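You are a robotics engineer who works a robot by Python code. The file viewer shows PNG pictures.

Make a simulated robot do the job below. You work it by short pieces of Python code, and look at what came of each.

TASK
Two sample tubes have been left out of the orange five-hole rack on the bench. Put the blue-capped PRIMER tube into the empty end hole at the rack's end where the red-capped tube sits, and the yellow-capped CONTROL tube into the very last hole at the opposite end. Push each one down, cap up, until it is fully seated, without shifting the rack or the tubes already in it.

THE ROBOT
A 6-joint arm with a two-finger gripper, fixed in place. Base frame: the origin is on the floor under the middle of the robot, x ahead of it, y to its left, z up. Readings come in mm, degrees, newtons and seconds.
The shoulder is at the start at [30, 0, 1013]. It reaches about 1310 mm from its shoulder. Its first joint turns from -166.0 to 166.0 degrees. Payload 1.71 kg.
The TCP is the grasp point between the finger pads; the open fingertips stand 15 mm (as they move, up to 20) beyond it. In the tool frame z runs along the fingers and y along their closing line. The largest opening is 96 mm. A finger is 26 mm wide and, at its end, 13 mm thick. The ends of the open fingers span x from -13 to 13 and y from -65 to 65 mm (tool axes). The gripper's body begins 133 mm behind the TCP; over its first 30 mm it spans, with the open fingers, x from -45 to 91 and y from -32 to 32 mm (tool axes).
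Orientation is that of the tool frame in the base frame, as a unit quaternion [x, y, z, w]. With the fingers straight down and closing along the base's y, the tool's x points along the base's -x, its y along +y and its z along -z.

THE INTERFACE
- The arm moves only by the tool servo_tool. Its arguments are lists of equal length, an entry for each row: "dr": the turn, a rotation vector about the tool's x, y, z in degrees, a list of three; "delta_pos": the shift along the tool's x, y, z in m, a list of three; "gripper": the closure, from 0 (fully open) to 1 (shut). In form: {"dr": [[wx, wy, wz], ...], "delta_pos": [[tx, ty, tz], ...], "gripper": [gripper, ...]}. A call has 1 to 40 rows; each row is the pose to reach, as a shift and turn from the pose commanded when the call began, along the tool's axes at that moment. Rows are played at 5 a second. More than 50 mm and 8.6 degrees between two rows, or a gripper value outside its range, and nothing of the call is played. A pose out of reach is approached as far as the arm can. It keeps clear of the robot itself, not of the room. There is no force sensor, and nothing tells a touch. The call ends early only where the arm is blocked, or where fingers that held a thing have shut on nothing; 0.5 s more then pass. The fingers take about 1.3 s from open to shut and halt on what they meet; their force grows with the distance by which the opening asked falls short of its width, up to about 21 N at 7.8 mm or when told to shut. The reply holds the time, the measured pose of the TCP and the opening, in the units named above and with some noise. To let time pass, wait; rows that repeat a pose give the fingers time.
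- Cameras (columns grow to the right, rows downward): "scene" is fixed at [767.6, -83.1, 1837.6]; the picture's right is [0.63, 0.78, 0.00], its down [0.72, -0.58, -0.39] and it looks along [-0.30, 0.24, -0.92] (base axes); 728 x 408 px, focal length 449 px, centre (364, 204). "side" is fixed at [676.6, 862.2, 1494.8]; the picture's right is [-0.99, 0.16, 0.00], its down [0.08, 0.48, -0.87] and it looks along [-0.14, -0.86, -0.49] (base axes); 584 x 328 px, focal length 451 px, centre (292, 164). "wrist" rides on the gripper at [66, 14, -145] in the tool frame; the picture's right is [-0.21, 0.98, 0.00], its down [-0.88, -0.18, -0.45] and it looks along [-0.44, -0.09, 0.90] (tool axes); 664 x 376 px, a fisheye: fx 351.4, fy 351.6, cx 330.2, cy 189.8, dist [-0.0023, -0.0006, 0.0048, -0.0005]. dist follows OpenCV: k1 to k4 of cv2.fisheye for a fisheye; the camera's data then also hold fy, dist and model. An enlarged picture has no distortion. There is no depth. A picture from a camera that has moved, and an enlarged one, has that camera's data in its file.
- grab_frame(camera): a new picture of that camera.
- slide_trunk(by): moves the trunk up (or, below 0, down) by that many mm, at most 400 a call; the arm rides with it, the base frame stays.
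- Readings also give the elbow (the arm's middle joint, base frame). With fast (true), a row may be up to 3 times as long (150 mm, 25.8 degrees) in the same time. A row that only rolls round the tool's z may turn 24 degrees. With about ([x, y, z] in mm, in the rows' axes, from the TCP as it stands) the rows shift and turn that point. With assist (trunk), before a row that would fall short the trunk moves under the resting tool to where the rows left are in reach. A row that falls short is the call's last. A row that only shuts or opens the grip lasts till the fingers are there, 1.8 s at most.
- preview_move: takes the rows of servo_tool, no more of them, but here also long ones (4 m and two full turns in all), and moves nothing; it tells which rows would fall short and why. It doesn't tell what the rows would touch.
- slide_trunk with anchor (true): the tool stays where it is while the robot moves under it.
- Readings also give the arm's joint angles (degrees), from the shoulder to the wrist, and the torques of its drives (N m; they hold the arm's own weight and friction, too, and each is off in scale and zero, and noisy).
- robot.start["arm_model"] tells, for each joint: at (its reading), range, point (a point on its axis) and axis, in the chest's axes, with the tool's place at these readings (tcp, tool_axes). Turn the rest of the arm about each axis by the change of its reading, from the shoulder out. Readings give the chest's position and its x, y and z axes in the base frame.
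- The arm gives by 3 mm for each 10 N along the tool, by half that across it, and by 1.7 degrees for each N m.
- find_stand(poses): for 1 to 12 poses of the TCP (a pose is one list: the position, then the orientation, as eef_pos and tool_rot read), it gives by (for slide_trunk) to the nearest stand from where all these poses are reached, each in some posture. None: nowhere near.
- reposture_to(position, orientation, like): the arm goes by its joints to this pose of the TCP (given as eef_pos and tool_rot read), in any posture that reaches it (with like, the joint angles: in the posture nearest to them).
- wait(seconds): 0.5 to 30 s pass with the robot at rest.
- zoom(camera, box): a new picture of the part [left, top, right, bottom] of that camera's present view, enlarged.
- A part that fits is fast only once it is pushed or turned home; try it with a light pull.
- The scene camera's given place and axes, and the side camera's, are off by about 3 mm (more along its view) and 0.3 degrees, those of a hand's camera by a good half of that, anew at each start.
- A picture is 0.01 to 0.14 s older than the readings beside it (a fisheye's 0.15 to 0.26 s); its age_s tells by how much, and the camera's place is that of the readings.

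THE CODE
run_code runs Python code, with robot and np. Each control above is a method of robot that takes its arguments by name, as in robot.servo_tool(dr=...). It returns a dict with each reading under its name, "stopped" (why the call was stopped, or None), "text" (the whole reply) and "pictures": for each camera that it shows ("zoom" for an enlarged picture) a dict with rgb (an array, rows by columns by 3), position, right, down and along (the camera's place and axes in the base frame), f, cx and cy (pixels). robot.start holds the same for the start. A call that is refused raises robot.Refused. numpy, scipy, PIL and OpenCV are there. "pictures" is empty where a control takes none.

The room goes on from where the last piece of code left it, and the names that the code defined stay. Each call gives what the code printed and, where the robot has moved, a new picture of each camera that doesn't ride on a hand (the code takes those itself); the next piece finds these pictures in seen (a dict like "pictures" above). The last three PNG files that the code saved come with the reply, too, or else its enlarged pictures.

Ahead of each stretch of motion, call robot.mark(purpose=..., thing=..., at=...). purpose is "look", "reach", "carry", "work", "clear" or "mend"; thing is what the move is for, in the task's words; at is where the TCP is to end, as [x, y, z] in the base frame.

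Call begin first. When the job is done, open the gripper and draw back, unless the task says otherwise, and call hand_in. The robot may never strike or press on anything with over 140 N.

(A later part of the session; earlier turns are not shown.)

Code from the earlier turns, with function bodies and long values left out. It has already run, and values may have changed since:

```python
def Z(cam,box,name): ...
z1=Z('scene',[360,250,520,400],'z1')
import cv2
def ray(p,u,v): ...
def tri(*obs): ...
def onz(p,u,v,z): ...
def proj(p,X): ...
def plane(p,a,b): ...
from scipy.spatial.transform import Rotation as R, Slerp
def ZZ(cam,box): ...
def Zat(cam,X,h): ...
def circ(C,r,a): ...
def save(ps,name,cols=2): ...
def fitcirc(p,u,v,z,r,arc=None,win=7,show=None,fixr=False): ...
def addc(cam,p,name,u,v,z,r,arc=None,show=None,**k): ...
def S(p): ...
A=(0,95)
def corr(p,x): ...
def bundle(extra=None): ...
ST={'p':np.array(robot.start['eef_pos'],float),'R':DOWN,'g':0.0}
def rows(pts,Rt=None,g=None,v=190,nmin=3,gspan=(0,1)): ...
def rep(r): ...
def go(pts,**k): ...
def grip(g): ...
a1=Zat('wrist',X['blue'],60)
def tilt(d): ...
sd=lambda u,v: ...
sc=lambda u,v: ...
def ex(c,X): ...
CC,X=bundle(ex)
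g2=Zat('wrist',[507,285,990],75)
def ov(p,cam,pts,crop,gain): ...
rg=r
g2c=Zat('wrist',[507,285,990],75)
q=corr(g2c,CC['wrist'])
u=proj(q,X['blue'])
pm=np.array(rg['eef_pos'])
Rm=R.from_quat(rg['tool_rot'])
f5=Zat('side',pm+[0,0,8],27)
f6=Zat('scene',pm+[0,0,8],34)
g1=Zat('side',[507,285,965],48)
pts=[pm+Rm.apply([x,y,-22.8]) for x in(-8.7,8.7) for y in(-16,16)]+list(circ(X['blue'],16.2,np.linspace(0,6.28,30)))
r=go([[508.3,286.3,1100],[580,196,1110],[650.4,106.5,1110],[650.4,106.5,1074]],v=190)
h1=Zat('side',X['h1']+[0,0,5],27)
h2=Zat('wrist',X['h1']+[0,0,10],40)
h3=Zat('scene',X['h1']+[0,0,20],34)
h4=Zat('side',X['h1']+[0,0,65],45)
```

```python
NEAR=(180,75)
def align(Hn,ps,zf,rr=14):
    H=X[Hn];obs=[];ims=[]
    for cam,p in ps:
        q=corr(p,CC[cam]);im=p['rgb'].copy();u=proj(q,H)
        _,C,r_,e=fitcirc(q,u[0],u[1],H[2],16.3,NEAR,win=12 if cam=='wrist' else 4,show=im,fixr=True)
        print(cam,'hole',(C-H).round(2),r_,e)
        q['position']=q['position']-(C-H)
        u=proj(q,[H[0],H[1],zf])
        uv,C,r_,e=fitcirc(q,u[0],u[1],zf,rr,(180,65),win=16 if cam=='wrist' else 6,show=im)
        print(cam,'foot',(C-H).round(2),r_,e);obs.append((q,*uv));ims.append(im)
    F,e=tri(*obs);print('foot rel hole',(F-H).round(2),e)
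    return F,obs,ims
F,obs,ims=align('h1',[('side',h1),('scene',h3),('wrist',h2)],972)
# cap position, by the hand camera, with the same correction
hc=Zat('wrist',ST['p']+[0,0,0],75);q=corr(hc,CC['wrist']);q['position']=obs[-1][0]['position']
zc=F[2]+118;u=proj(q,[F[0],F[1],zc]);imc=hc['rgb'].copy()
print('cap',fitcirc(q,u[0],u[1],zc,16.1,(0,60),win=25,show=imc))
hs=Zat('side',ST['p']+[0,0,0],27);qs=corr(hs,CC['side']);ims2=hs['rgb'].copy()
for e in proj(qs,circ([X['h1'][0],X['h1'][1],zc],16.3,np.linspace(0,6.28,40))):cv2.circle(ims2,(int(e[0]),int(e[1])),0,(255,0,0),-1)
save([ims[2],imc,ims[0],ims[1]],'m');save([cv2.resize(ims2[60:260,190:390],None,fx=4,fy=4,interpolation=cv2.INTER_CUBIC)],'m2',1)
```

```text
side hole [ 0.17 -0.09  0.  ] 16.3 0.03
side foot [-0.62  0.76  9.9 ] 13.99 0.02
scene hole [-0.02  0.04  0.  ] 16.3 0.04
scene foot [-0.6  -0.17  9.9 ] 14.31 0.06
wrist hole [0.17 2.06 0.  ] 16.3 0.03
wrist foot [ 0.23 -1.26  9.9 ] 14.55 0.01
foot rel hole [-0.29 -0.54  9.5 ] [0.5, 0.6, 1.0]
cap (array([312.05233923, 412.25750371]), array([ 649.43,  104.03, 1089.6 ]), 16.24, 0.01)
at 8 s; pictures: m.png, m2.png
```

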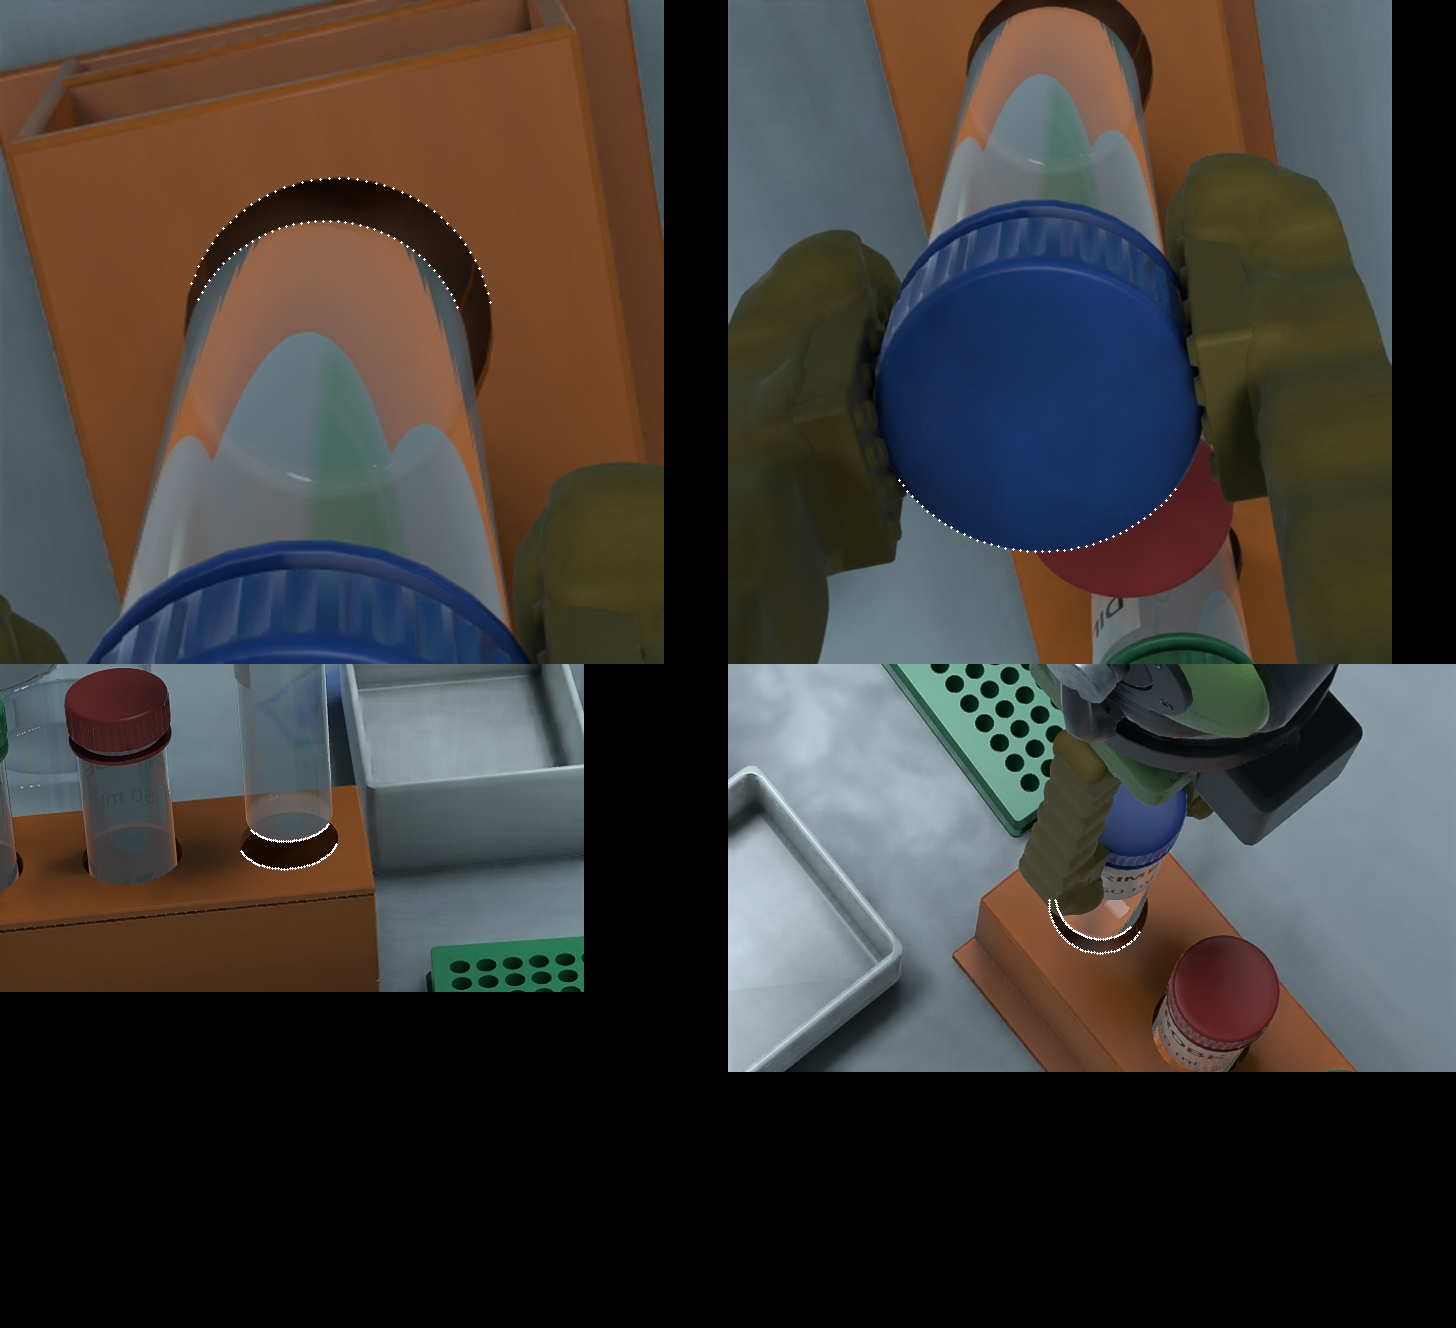

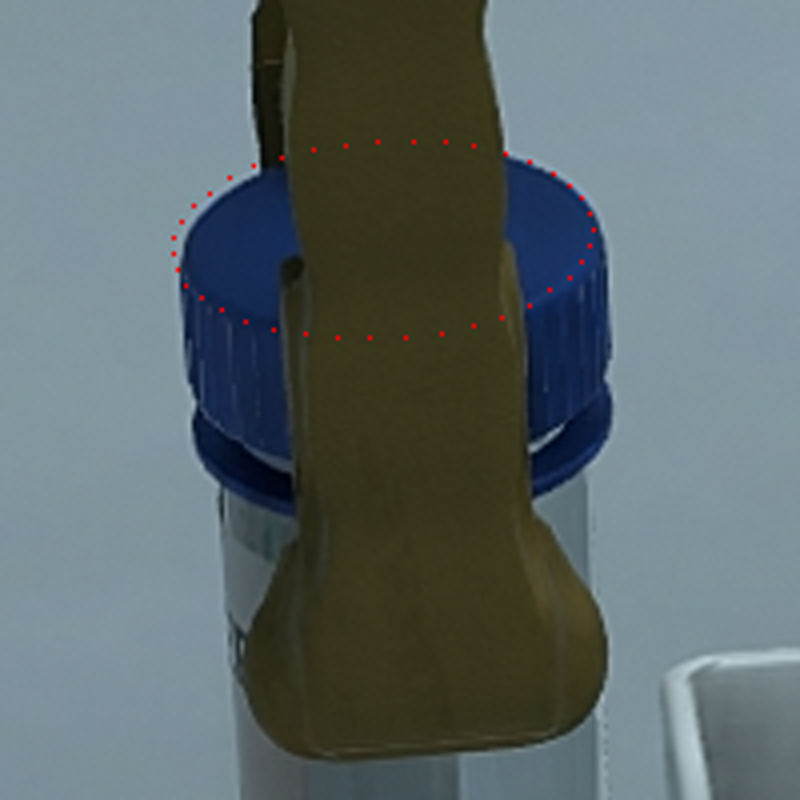

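```python
robot.mark(purpose='work',thing='blue-capped PRIMER tube',at=[650.8,107.1,1008])
r=go([[650.8,107.1,1070],[650.8,107.1,1060],[650.8,107.1,1008]],v=55)
def seatview(Hn,name='m'):
    H=X[Hn];hs=Zat('side',[H[0]+(20 if Hn=='h1' else -40),H[1],995],27);qs=corr(hs,CC['side']);im=cv2.resize(hs['rgb'],None,fx=2,fy=2,interpolation=cv2.INTER_CUBIC)
    a=np.linspace(0,6.28,40)
    P=np.vstack([circ([H[0],H[1],X['red'][2]],16.3,a),circ(X['red'],16.3,a),circ(X['green'],16.3,a),circ(H,16.3,a),[X[c] for c in('c1','c2','c3','c4')]])
    for e in proj(qs,P)*2:cv2.circle(im,(int(e[0]),int(e[1])),1,(255,255,255),-1)
    save([im],name,1);return hs
seatview('h1')
k2=Zat('wrist',X['h1']+[0,0,40],90);k3=Zat('scene',X['h1']+[0,0,20],34);save([k2,k3],'m2')
```

```text
stopped None t 10.4 pos [649.9, 107.6, 1009.1] cmd [ 650.8  107.1 1008. ] roterr [0.23 0.   0.11] gap 31.1
  q [-10.0, 12.7, 0.0, 119.7, 0.0, 89.1, 9.9] tau [0.13, -15.39, 0.98, -9.93, -0.04, 0.24, -0.05] elbow [138.2, 17.9, 1498.5] chest [15.4, 0.4, 1011.9]
at 10 s; pictures: scene, side, m.png, m2.png
```

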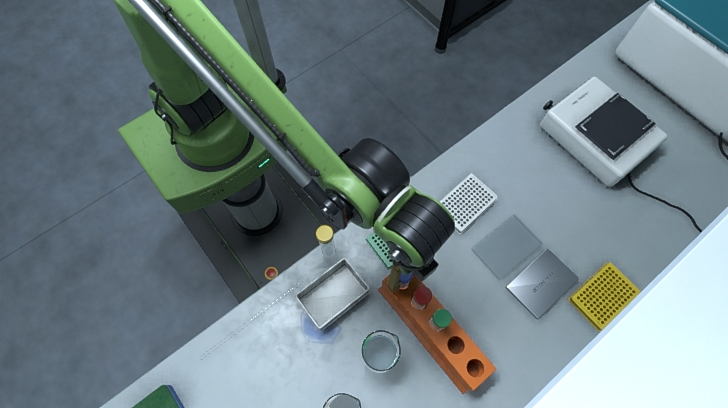

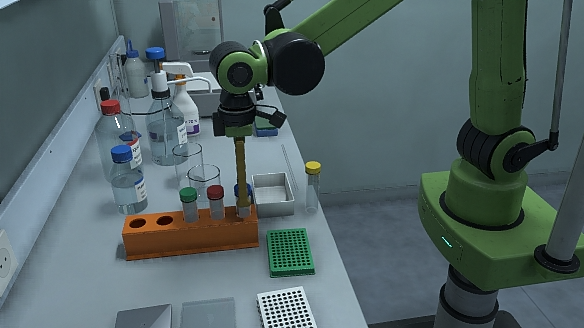

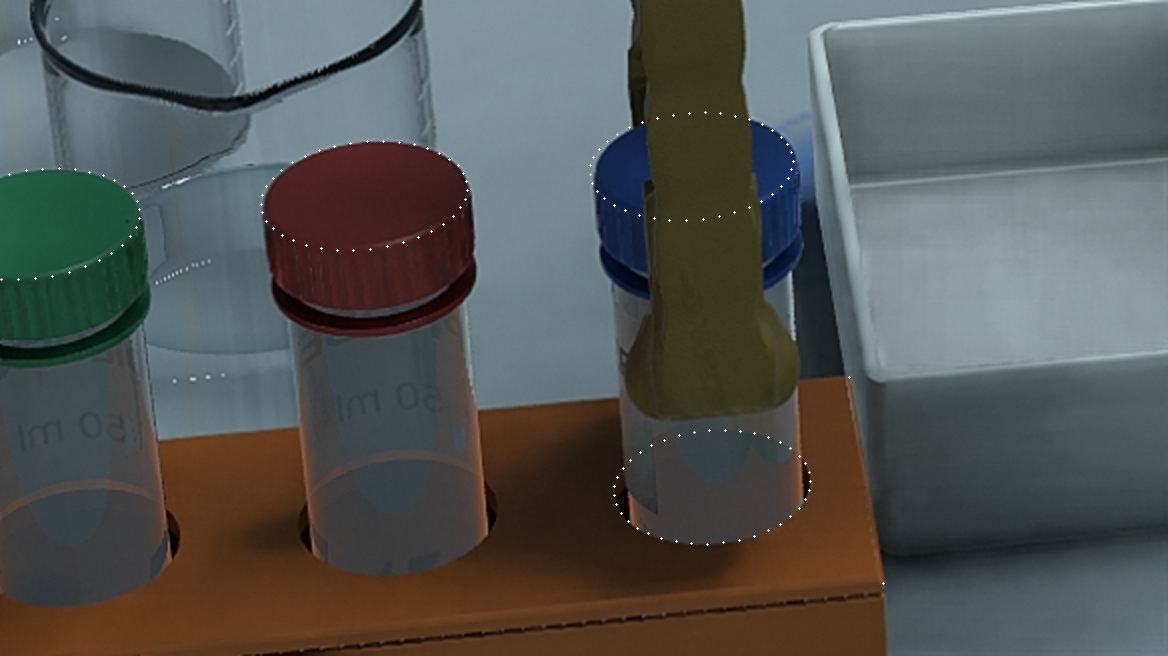

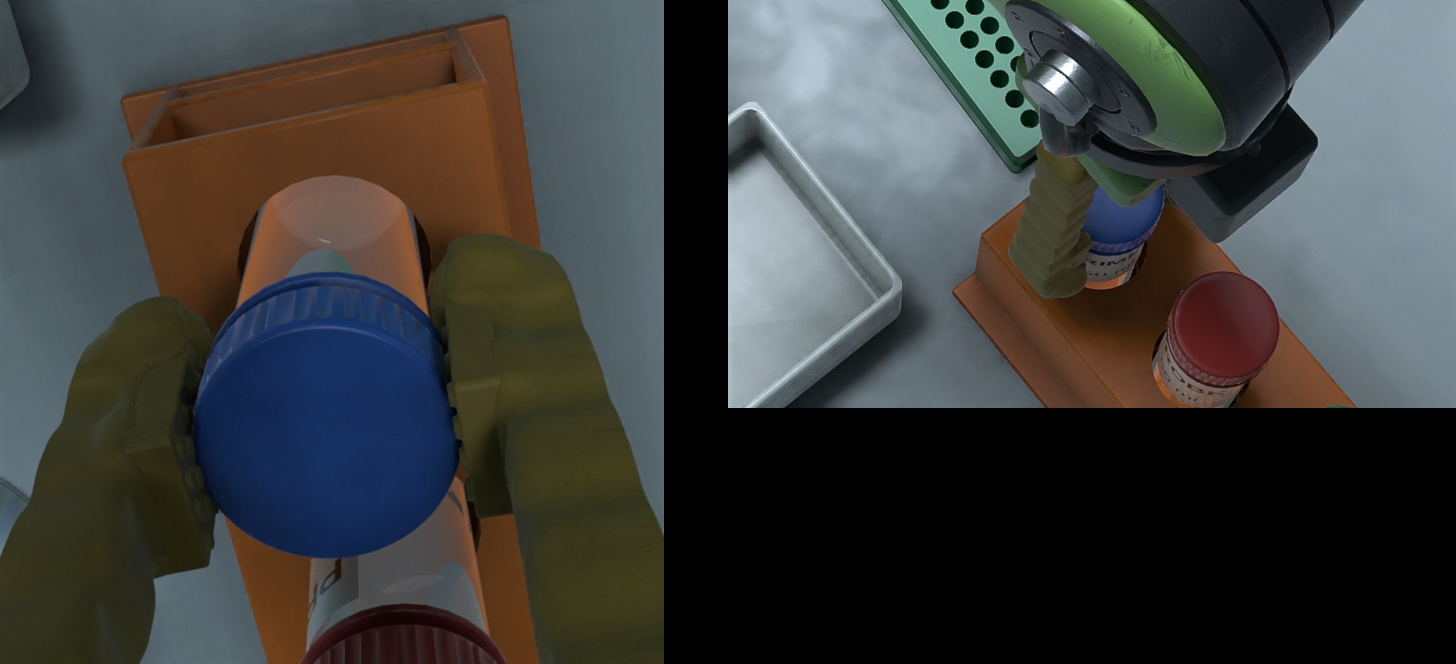

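```python
e1=Zat('side',[640,140,915],27);qs=corr(e1,CC['side'])
im=cv2.resize(np.clip(e1['rgb'][110:250,230:400]*2.0,0,255).astype(np.uint8),None,fx=6,fy=6,interpolation=cv2.INTER_CUBIC)
for z in(896,898,900,902,904,906,908,910):
    e=(proj(qs,[640,143,z])-[230,110])*6;cv2.circle(im,(int(e[0]),int(e[1])),2,(255,255,255),-1)
save([im],'m',1)
hs=Zat('side',X['h1']+[10,0,55],27);qs=corr(hs,CC['side'])
im=cv2.resize(np.clip(hs['rgb'][80:240,90:400]*1.8,0,255).astype(np.uint8),None,fx=4,fy=4,interpolation=cv2.INTER_CUBIC)
a=np.linspace(0,6.28,60)
for C in(X['red'],[X['h1'][0]-.4,X['h1'][1],X['red'][2]]):
    for e in (proj(qs,np.vstack([circ(C,16.3,a),circ(np.array(C)-[0,0,18.5],16.3,a[:30])]))-[90,80])*4:cv2.circle(im,(int(e[0]),int(e[1])),1,(255,255,0),-1)
save([im],'m2',1)
```

```text
at 10 s; pictures: m.png, m2.png
```

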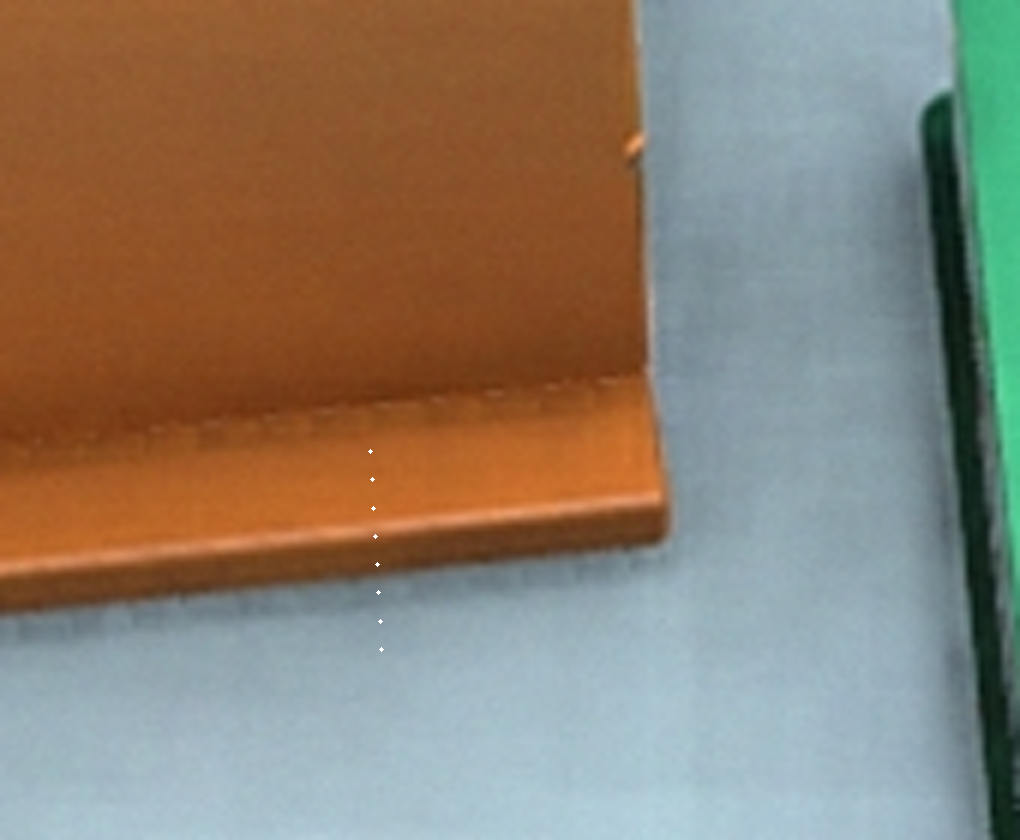

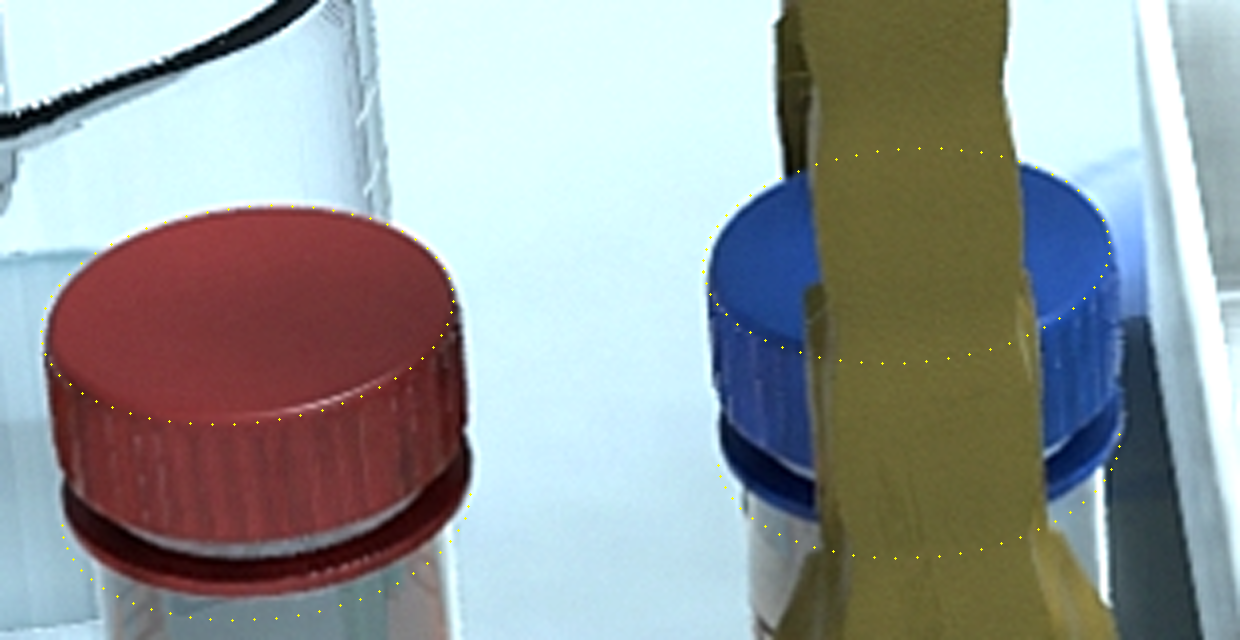

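```python
def release(pts,g,**k):
    ST['g']=g;a,W,Rt,g=rows(pts,**k)
    a={'dr':[[0,0,0]]+a['dr'],'delta_pos':[[0,0,0]]+a['delta_pos'],'gripper':[g]+a['gripper']}
    r=robot.servo_tool(**a);ST.update(p=W[-1].copy(),R=Rt,g=g);rep(r);return r
robot.mark(purpose='clear',thing='blue-capped PRIMER tube',at=[642,104,1066])
r=release([[650.8,107.1,1052],[642,104,1066]],0.38,v=140)
RT=tilt(18)
pts=[[600,84,1100],[495.8,38.4,1100],[495.8,38.4,1060],[495.8,38.4,1006]]
a,W,_,_=rows(pts,Rt=RT,v=160);print(W.round(0));pv=robot.preview_move(**a)['text'];print(pv)
if r['stopped'] is None and 'every row' in pv:
    robot.mark(purpose='reach',thing='yellow-capped CONTROL tube',at=pts[-1])
    r=go(pts,Rt=RT,v=160,g=0.45,gspan=(.7,1))
y1=Zat('wrist',X['yel']-[0,0,25],80);y2=Zat('side',X['yel']-[0,0,20],30);y3=Zat('scene',X['yel'],34);y4=Zat('side',[700,105,990],36)
q=corr(y1,CC['wrist']);u=proj(q,X['yel']);print(fitcirc(q,u[0],u[1],X['yel'][2],16.2,A,win=16))
save([y1,y3,y2,y4],'m')
```

```text
stopped None t 12.5 pos [641.1, 102.0, 1065.3] cmd [ 642.  104. 1066.] roterr [0.11 0.11 0.11] gap 59.1
  q [-9.9, 8.7, 0.0, 112.9, 0.0, 89.2, 9.8] tau [0.58, -14.95, 1.04, -14.42, -0.05, 0.04, -0.05] elbow [104.3, 12.4, 1506.6] chest [15.7, 0.5, 1011.7]
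[[ 638.  102. 1069.]
 [ 628.   97. 1076.]
 [ 611.   90. 1086.]
 [ 589.   80. 1094.]
 [ 563.   68. 1099.]
 [ 535.   55. 1100.]
 [ 507.   43. 1094.]
 [ 496.   38. 1071.]
 [ 496.   38. 1045.]
 [ 496.   38. 1025.]
 [ 496.   38. 1011.]
 [ 496.   38. 1006.]]
every row is in reach
stopped None t 15.5 pos [495.4, 38.1, 1007.0] cmd [ 495.8   38.4 1006. ] roterr [-0.04  0.28  0.23] gap 51.8
  q [-5.8, -13.8, 0.0, 122.2, -1.9, 71.5, 6.0] tau [0.91, -4.71, 0.98, -13.93, 0.0, -0.19, -0.11] elbow [-90.9, -10.5, 1496.5] chest [15.7, 0.5, 1011.7]
(array([314.2763668 , 504.41853879]), array([ 492.33,   35.42, 1021.52]), 16.11, 0.02)
at 16 s; pictures: scene, side, m.png
```

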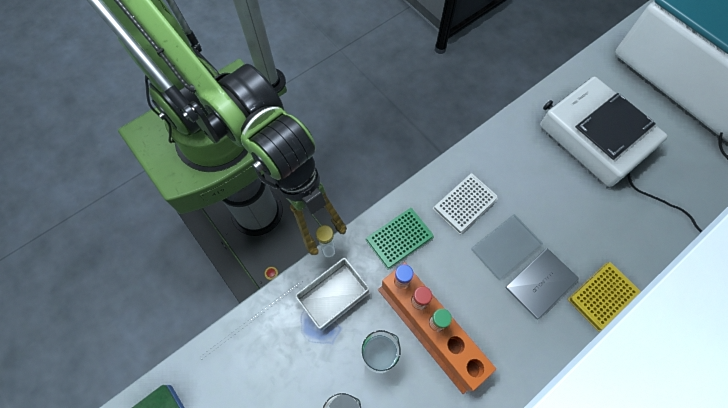

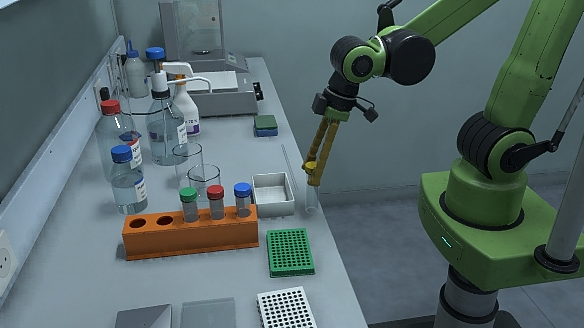

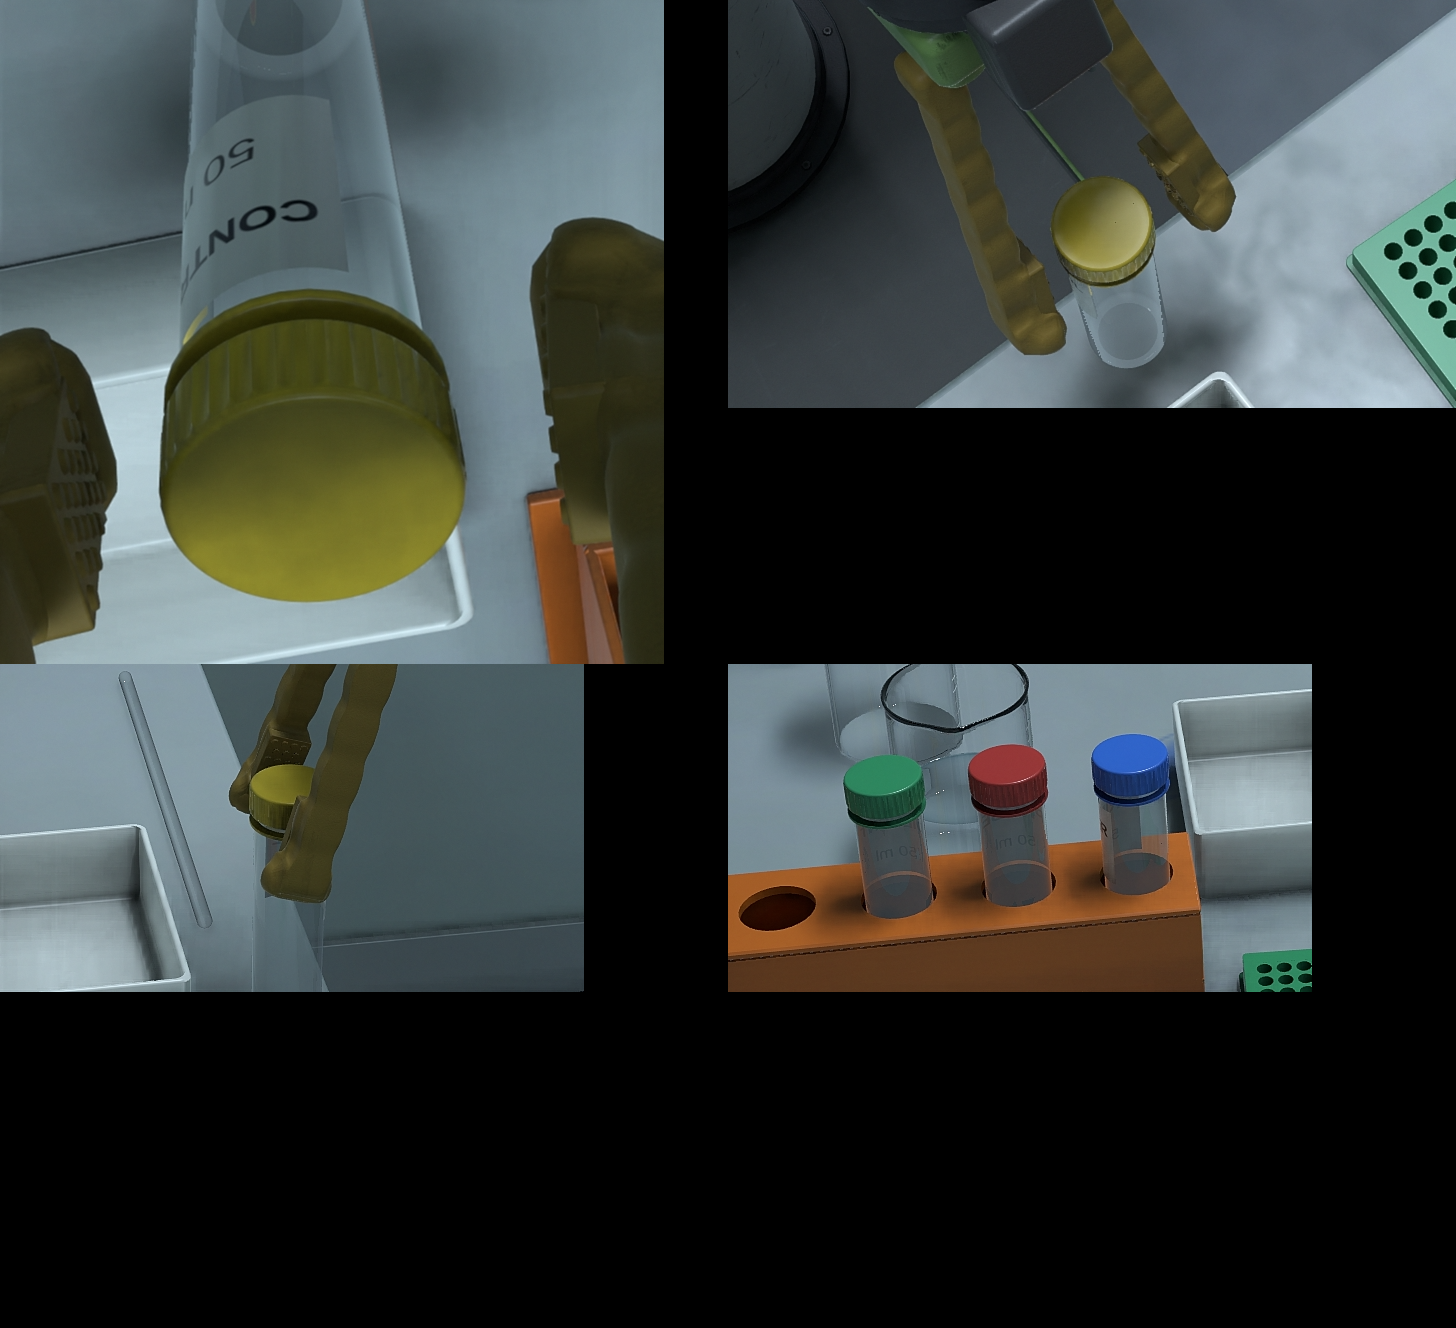

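```python
r=grip(1.0)
y1=Zat('wrist',X['yel']-[0,0,45],100);y2=Zat('side',X['yel']-[0,0,55],32);y3=Zat('scene',X['yel'],34)
ims=[]
for cam,p in(('wrist',y1),('scene',y3),('side',y2)):
    im=p['rgb'].copy();a=np.linspace(0,6.28,30)
    for e in proj(corr(p,CC[cam]),np.vstack([circ(X['yel'],16.3,a),circ(X['yel']-[0,0,118],14.3,a)])):cv2.circle(im,(int(e[0]),int(e[1])),1,(255,0,0),-1)
    ims.append(im)
save(ims,'m')
pts=[[495.8,38.4,1120],[620,62,1156],[780,92,1156],[860,106.5,1150],[860,106.5,1105],[860,106.5,1074]]
a,W,_,_=rows(pts,v=210);print(robot.preview_move(**a)['text'])
Wd=rows(pts,v=20)[1];foot=Wd-[3,1.5,105]
for n,C in(('blue',X['h1']),('red',X['red']),('green',X['green'])):
    dh=np.maximum(np.hypot(*(foot-C)[:,:2].T)-31.5,0);dz=np.maximum(foot[:,2]-1026.5,0);print(n,np.hypot(dh,dz).min().round(1))
wr=Wd-252*RT.apply([0,0,1]);print('wrist centre to shelf edge',np.hypot(wr[:,0]-860,np.minimum(wr[:,2]-1410,0)).min())
print('beaker',tri((corr(z1,CC['scene']),204,273),(corr(h4,CC['side']),149,782-664)))
```

```text
stopped None t 16.5 pos [495.7, 38.4, 1007.1] cmd [ 495.8   38.4 1006. ] roterr [0.32 0.05 0.17] gap 30.6
  q [-5.6, -13.9, 0.0, 122.2, -1.4, 71.3, 5.7] tau [0.29, -4.92, 1.02, -13.59, -0.05, -0.31, -0.06] elbow [-90.9, -10.5, 1496.5] chest [15.6, 0.4, 1011.7]
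every row is in reach
blue 23.9
red 24.4
green 23.3
wrist centre to shelf edge 86.7348726348926
beaker (array([726.1, -13.3, 996.7]), [0.0, 0.0])
at 17 s; pictures: scene, side, m.png
```

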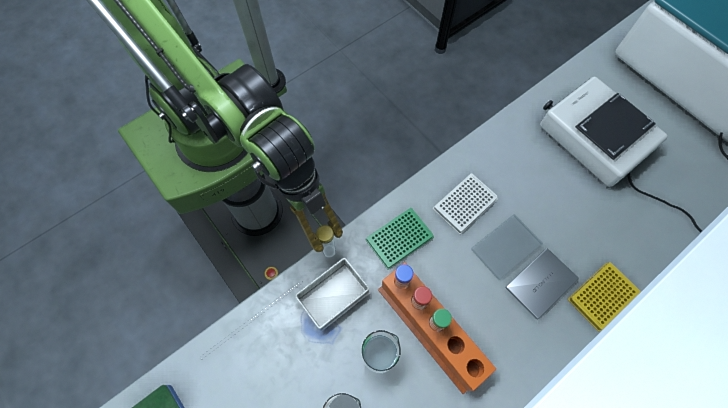

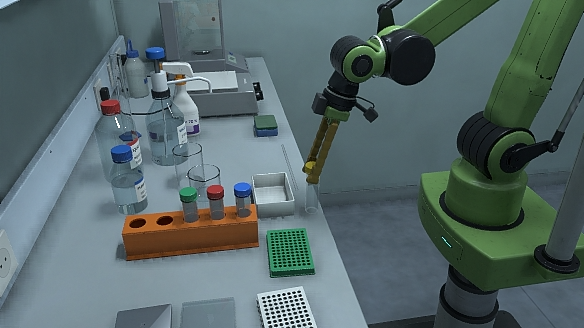

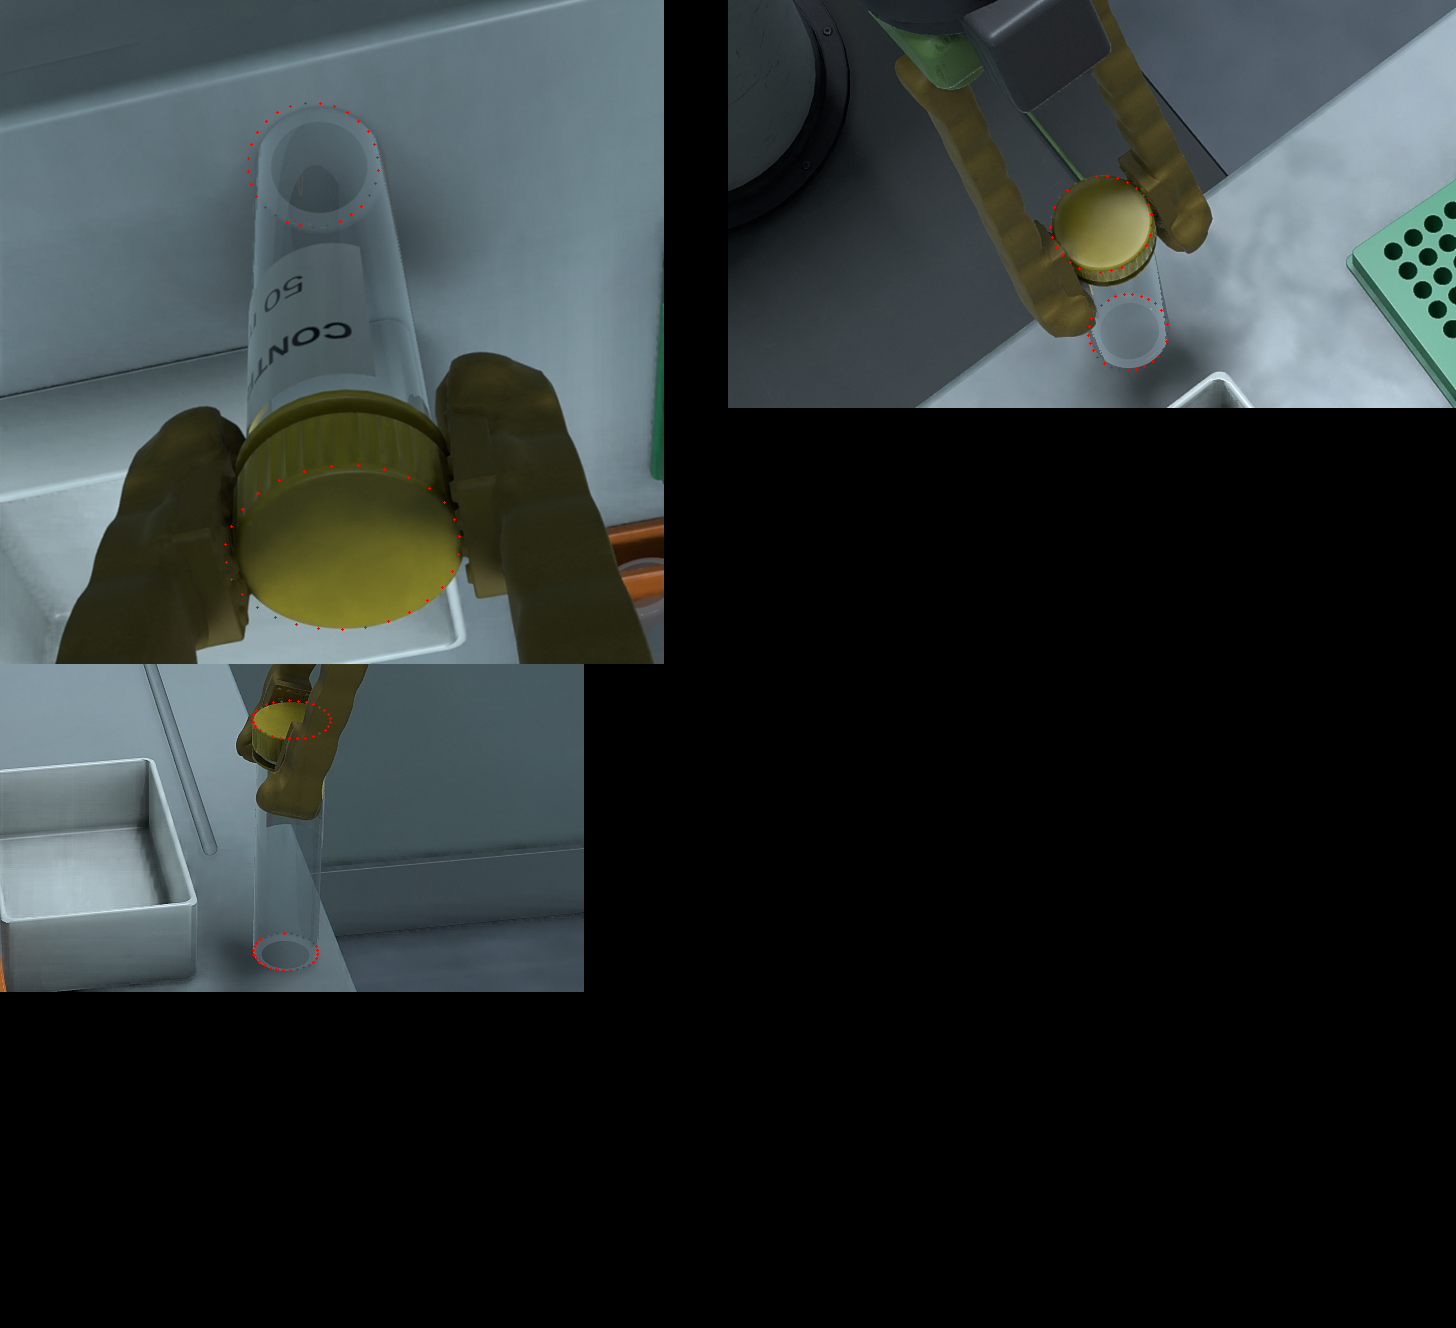

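```python
robot.mark(purpose='carry',thing='yellow-capped CONTROL tube',at=pts[-1])
r=go(pts,v=210)
H=X['h5']
h1=Zat('side',H+[0,0,5],27);h2=Zat('wrist',H+[0,0,10],40);h3=Zat('scene',H+[0,0,20],34);h5=Zat('side',H+[0,0,68],34)
im=cv2.resize(h5['rgb'][:,180:420],None,fx=3,fy=3,interpolation=cv2.INTER_CUBIC);a=np.linspace(0,6.28,40)
for e in (proj(corr(h5,CC['side']),np.vstack([circ([H[0],H[1],1089.3],16.3,a),circ([H[0],H[1],971.3],14.4,a)]))-[180,0])*3:cv2.circle(im,(int(e[0]),int(e[1])),1,(255,0,0),-1)
save([h2,h3],'m');save([im],'m2',1)
```

```text
stopped None t 20.8 pos [859.3, 106.1, 1073.0] cmd [ 860.   106.5 1074. ] roterr [ 0.08 -0.17  0.24] gap 30.6
  q [-8.2, 23.8, 0.0, 108.4, -2.7, 71.2, 8.5] tau [0.85, -22.21, 0.86, -15.79, -0.1, -0.22, -0.05] elbow [230.7, 29.9, 1469.6] chest [16.0, 0.5, 1011.8]
at 21 s; pictures: scene, side, m.png, m2.png
```

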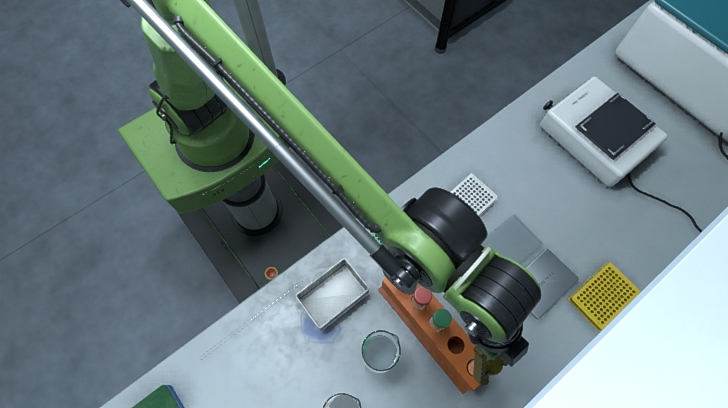

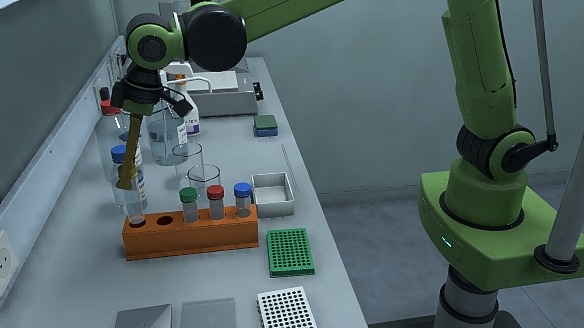

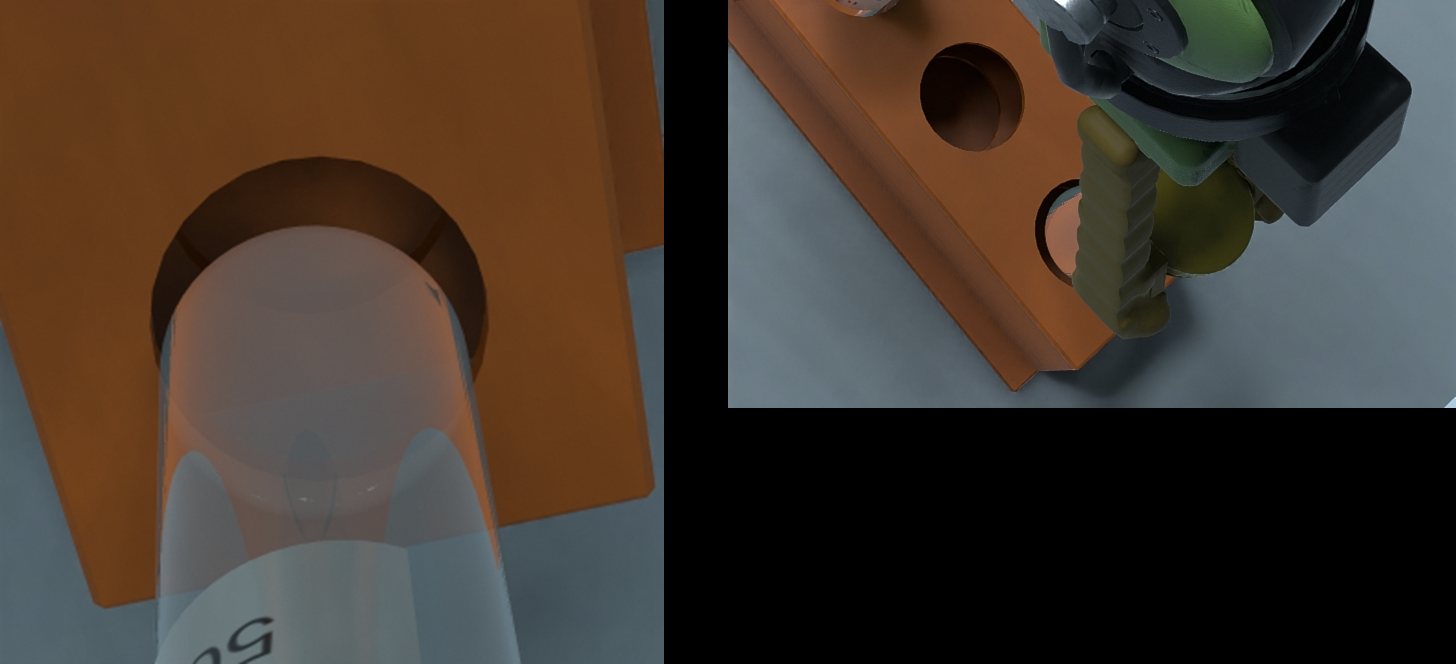

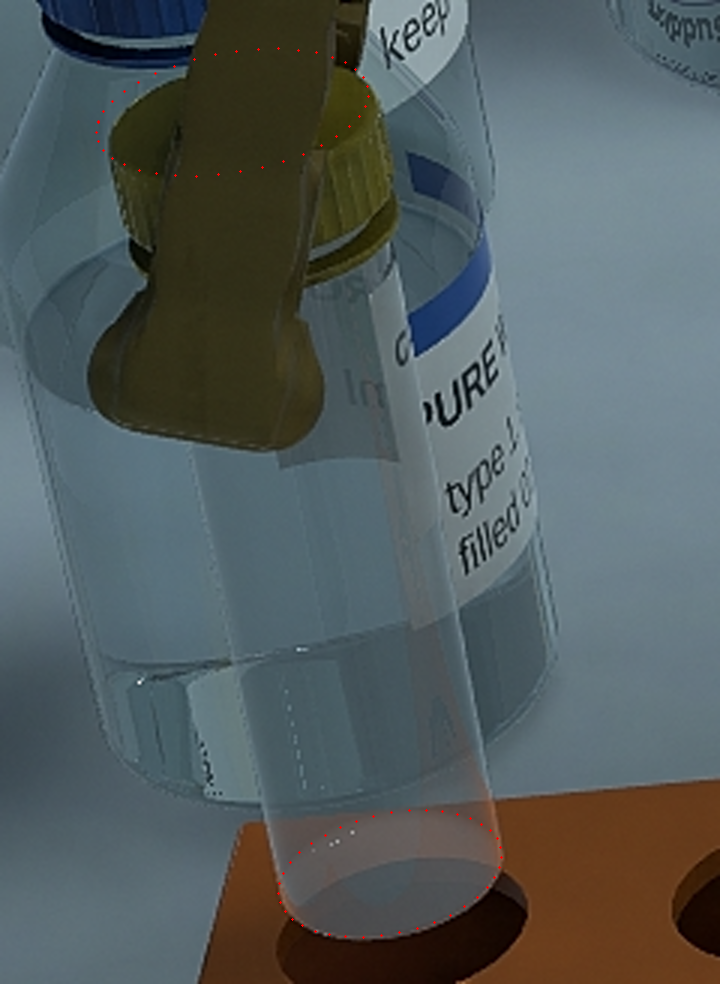

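```python
F,obs,ims=align('h5',[('side',h1),('wrist',h2)],971,14.3)
q=corr(h3,CC['scene']);u=proj(q,[H[0],H[1],F[2]]);im3=h3['rgb'].copy()
o=fitcirc(q,u[0],u[1],F[2],14.3,(180,40),win=5,show=im3,fixr=True);print('scene foot',o[1]-H,o[2:])
zc=F[2]+117.3;u=proj(q,[H[0],H[1],zc]);o=fitcirc(q,u[0],u[1],zc,16.3,(-40,45),win=6,show=im3,fixr=True);print('scene cap',o[1]-H,o[2:])
hc=Zat('wrist',ST['p'],75);q=corr(hc,CC['wrist']);q['position']=obs[-1][0]['position'];u=proj(q,[F[0],F[1],zc]);imc=hc['rgb'].copy()
o=fitcirc(q,u[0],u[1],zc,16.1,(0,60),win=25,show=imc);print('wrist cap',o[1]-H,o[2:])
save([ims[1],imc,ims[0],im3],'m')
```

```text
side hole [ 0.04  0.07 -0.  ] 16.3 0.04
side foot [-0.45  0.74  8.96] 13.9 0.04
wrist hole [ 0.83  0.12 -0.  ] 16.3 0.04
wrist foot [ 0.36 -0.94  8.96] 14.32 0.01
foot rel hole [ 0.38 -1.    7.96] [0.4, 0.4]
scene foot [ 0.02947932 -1.0167714   7.95999933] (14.3, 0.04)
scene cap [ -0.60052068  -0.7467714  125.25999933] (16.3, 0.06)
wrist cap [-4.05206796e-02 -7.36771405e-01  1.25259999e+02] (15.8, 0.01)
at 21 s; pictures: m.png
```

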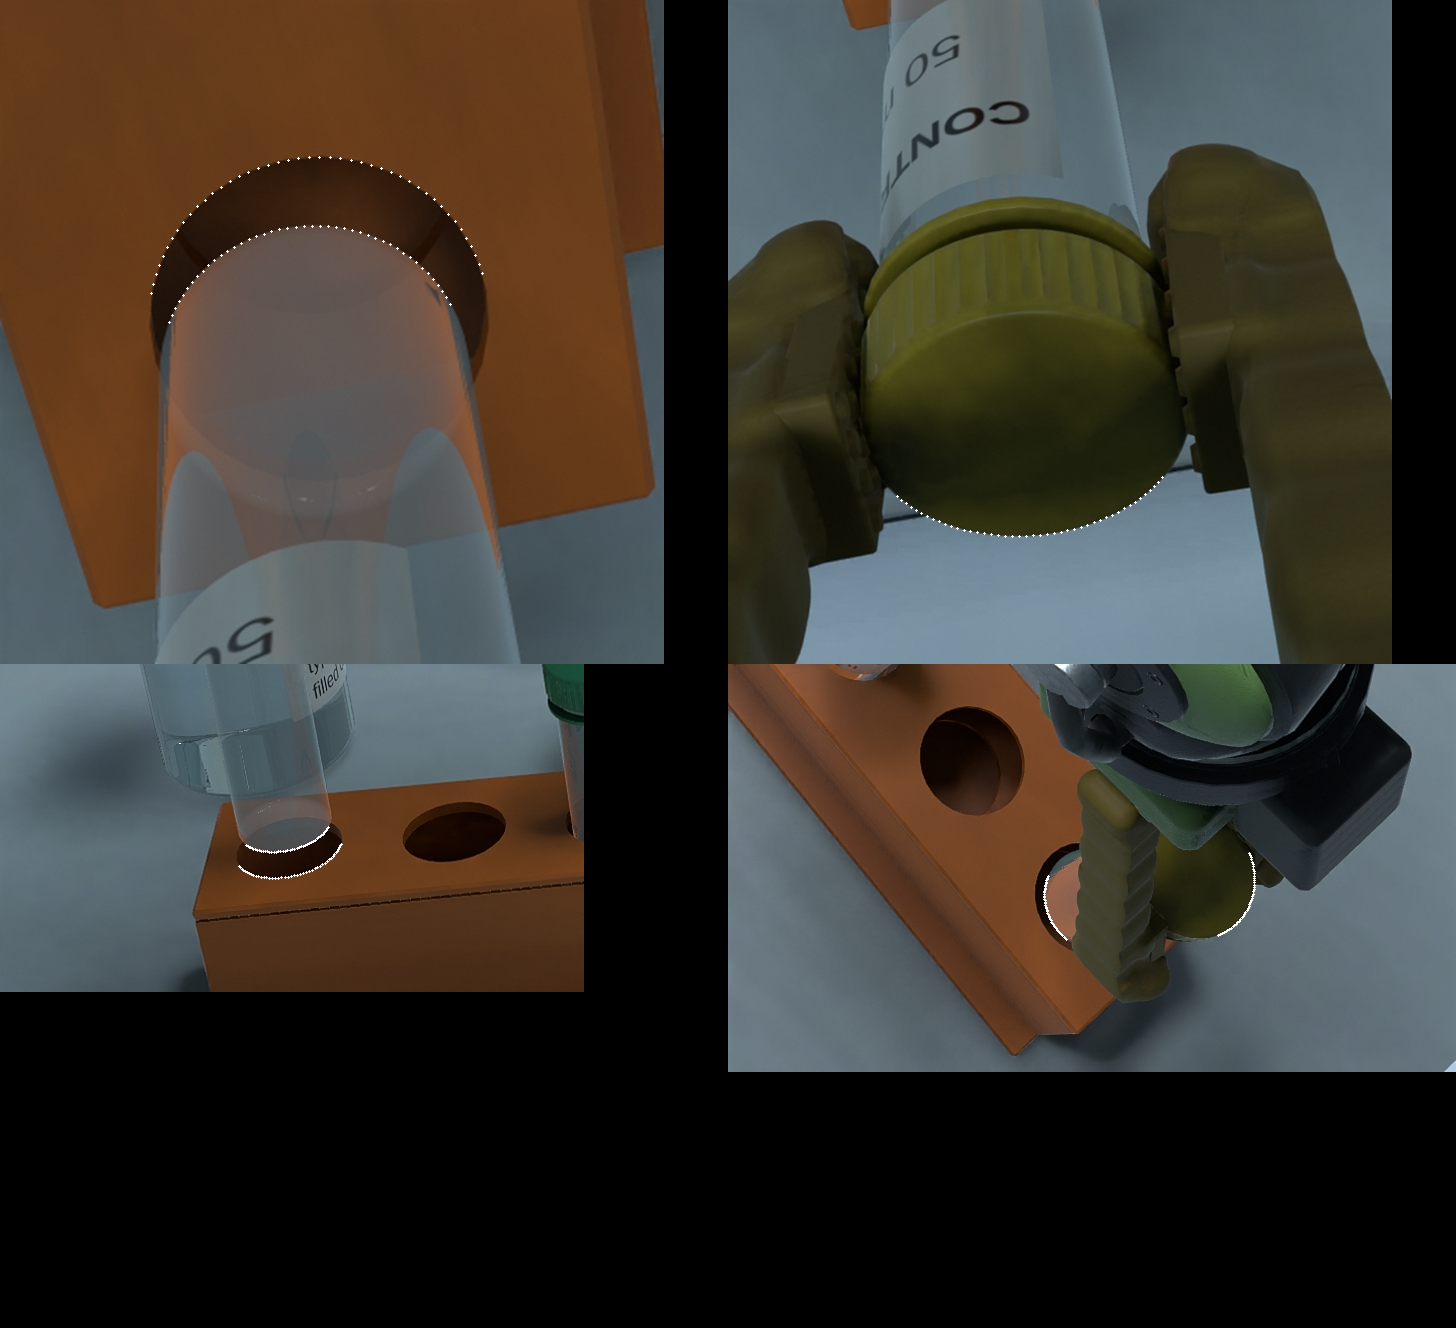

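```python
robot.mark(purpose='work',thing='yellow-capped CONTROL tube',at=[860.3,107.3,1008.5])
r=go([[860.2,107.3,1071],[860.2,107.3,1062],[860.3,107.3,1008.5]],v=55)
seatview('h5')
k2=Zat('wrist',H+[0,0,30],95);k3=Zat('scene',H+[0,0,20],34);save([k2,k3],'m2')
```

```text
stopped None t 22.9 pos [858.9, 107.6, 1009.8] cmd [ 860.3  107.3 1008.5] roterr [ 0.08 -0.19  0.24] gap 30.6
  q [-8.3, 26.5, 0.0, 115.5, -2.7, 71.1, 8.6] tau [1.04, -22.93, 1.19, -13.63, -0.01, -0.08, -0.1] elbow [247.6, 34.6, 1459.1] chest [15.8, 0.5, 1011.8]
at 23 s; pictures: scene, side, m.png, m2.png
```

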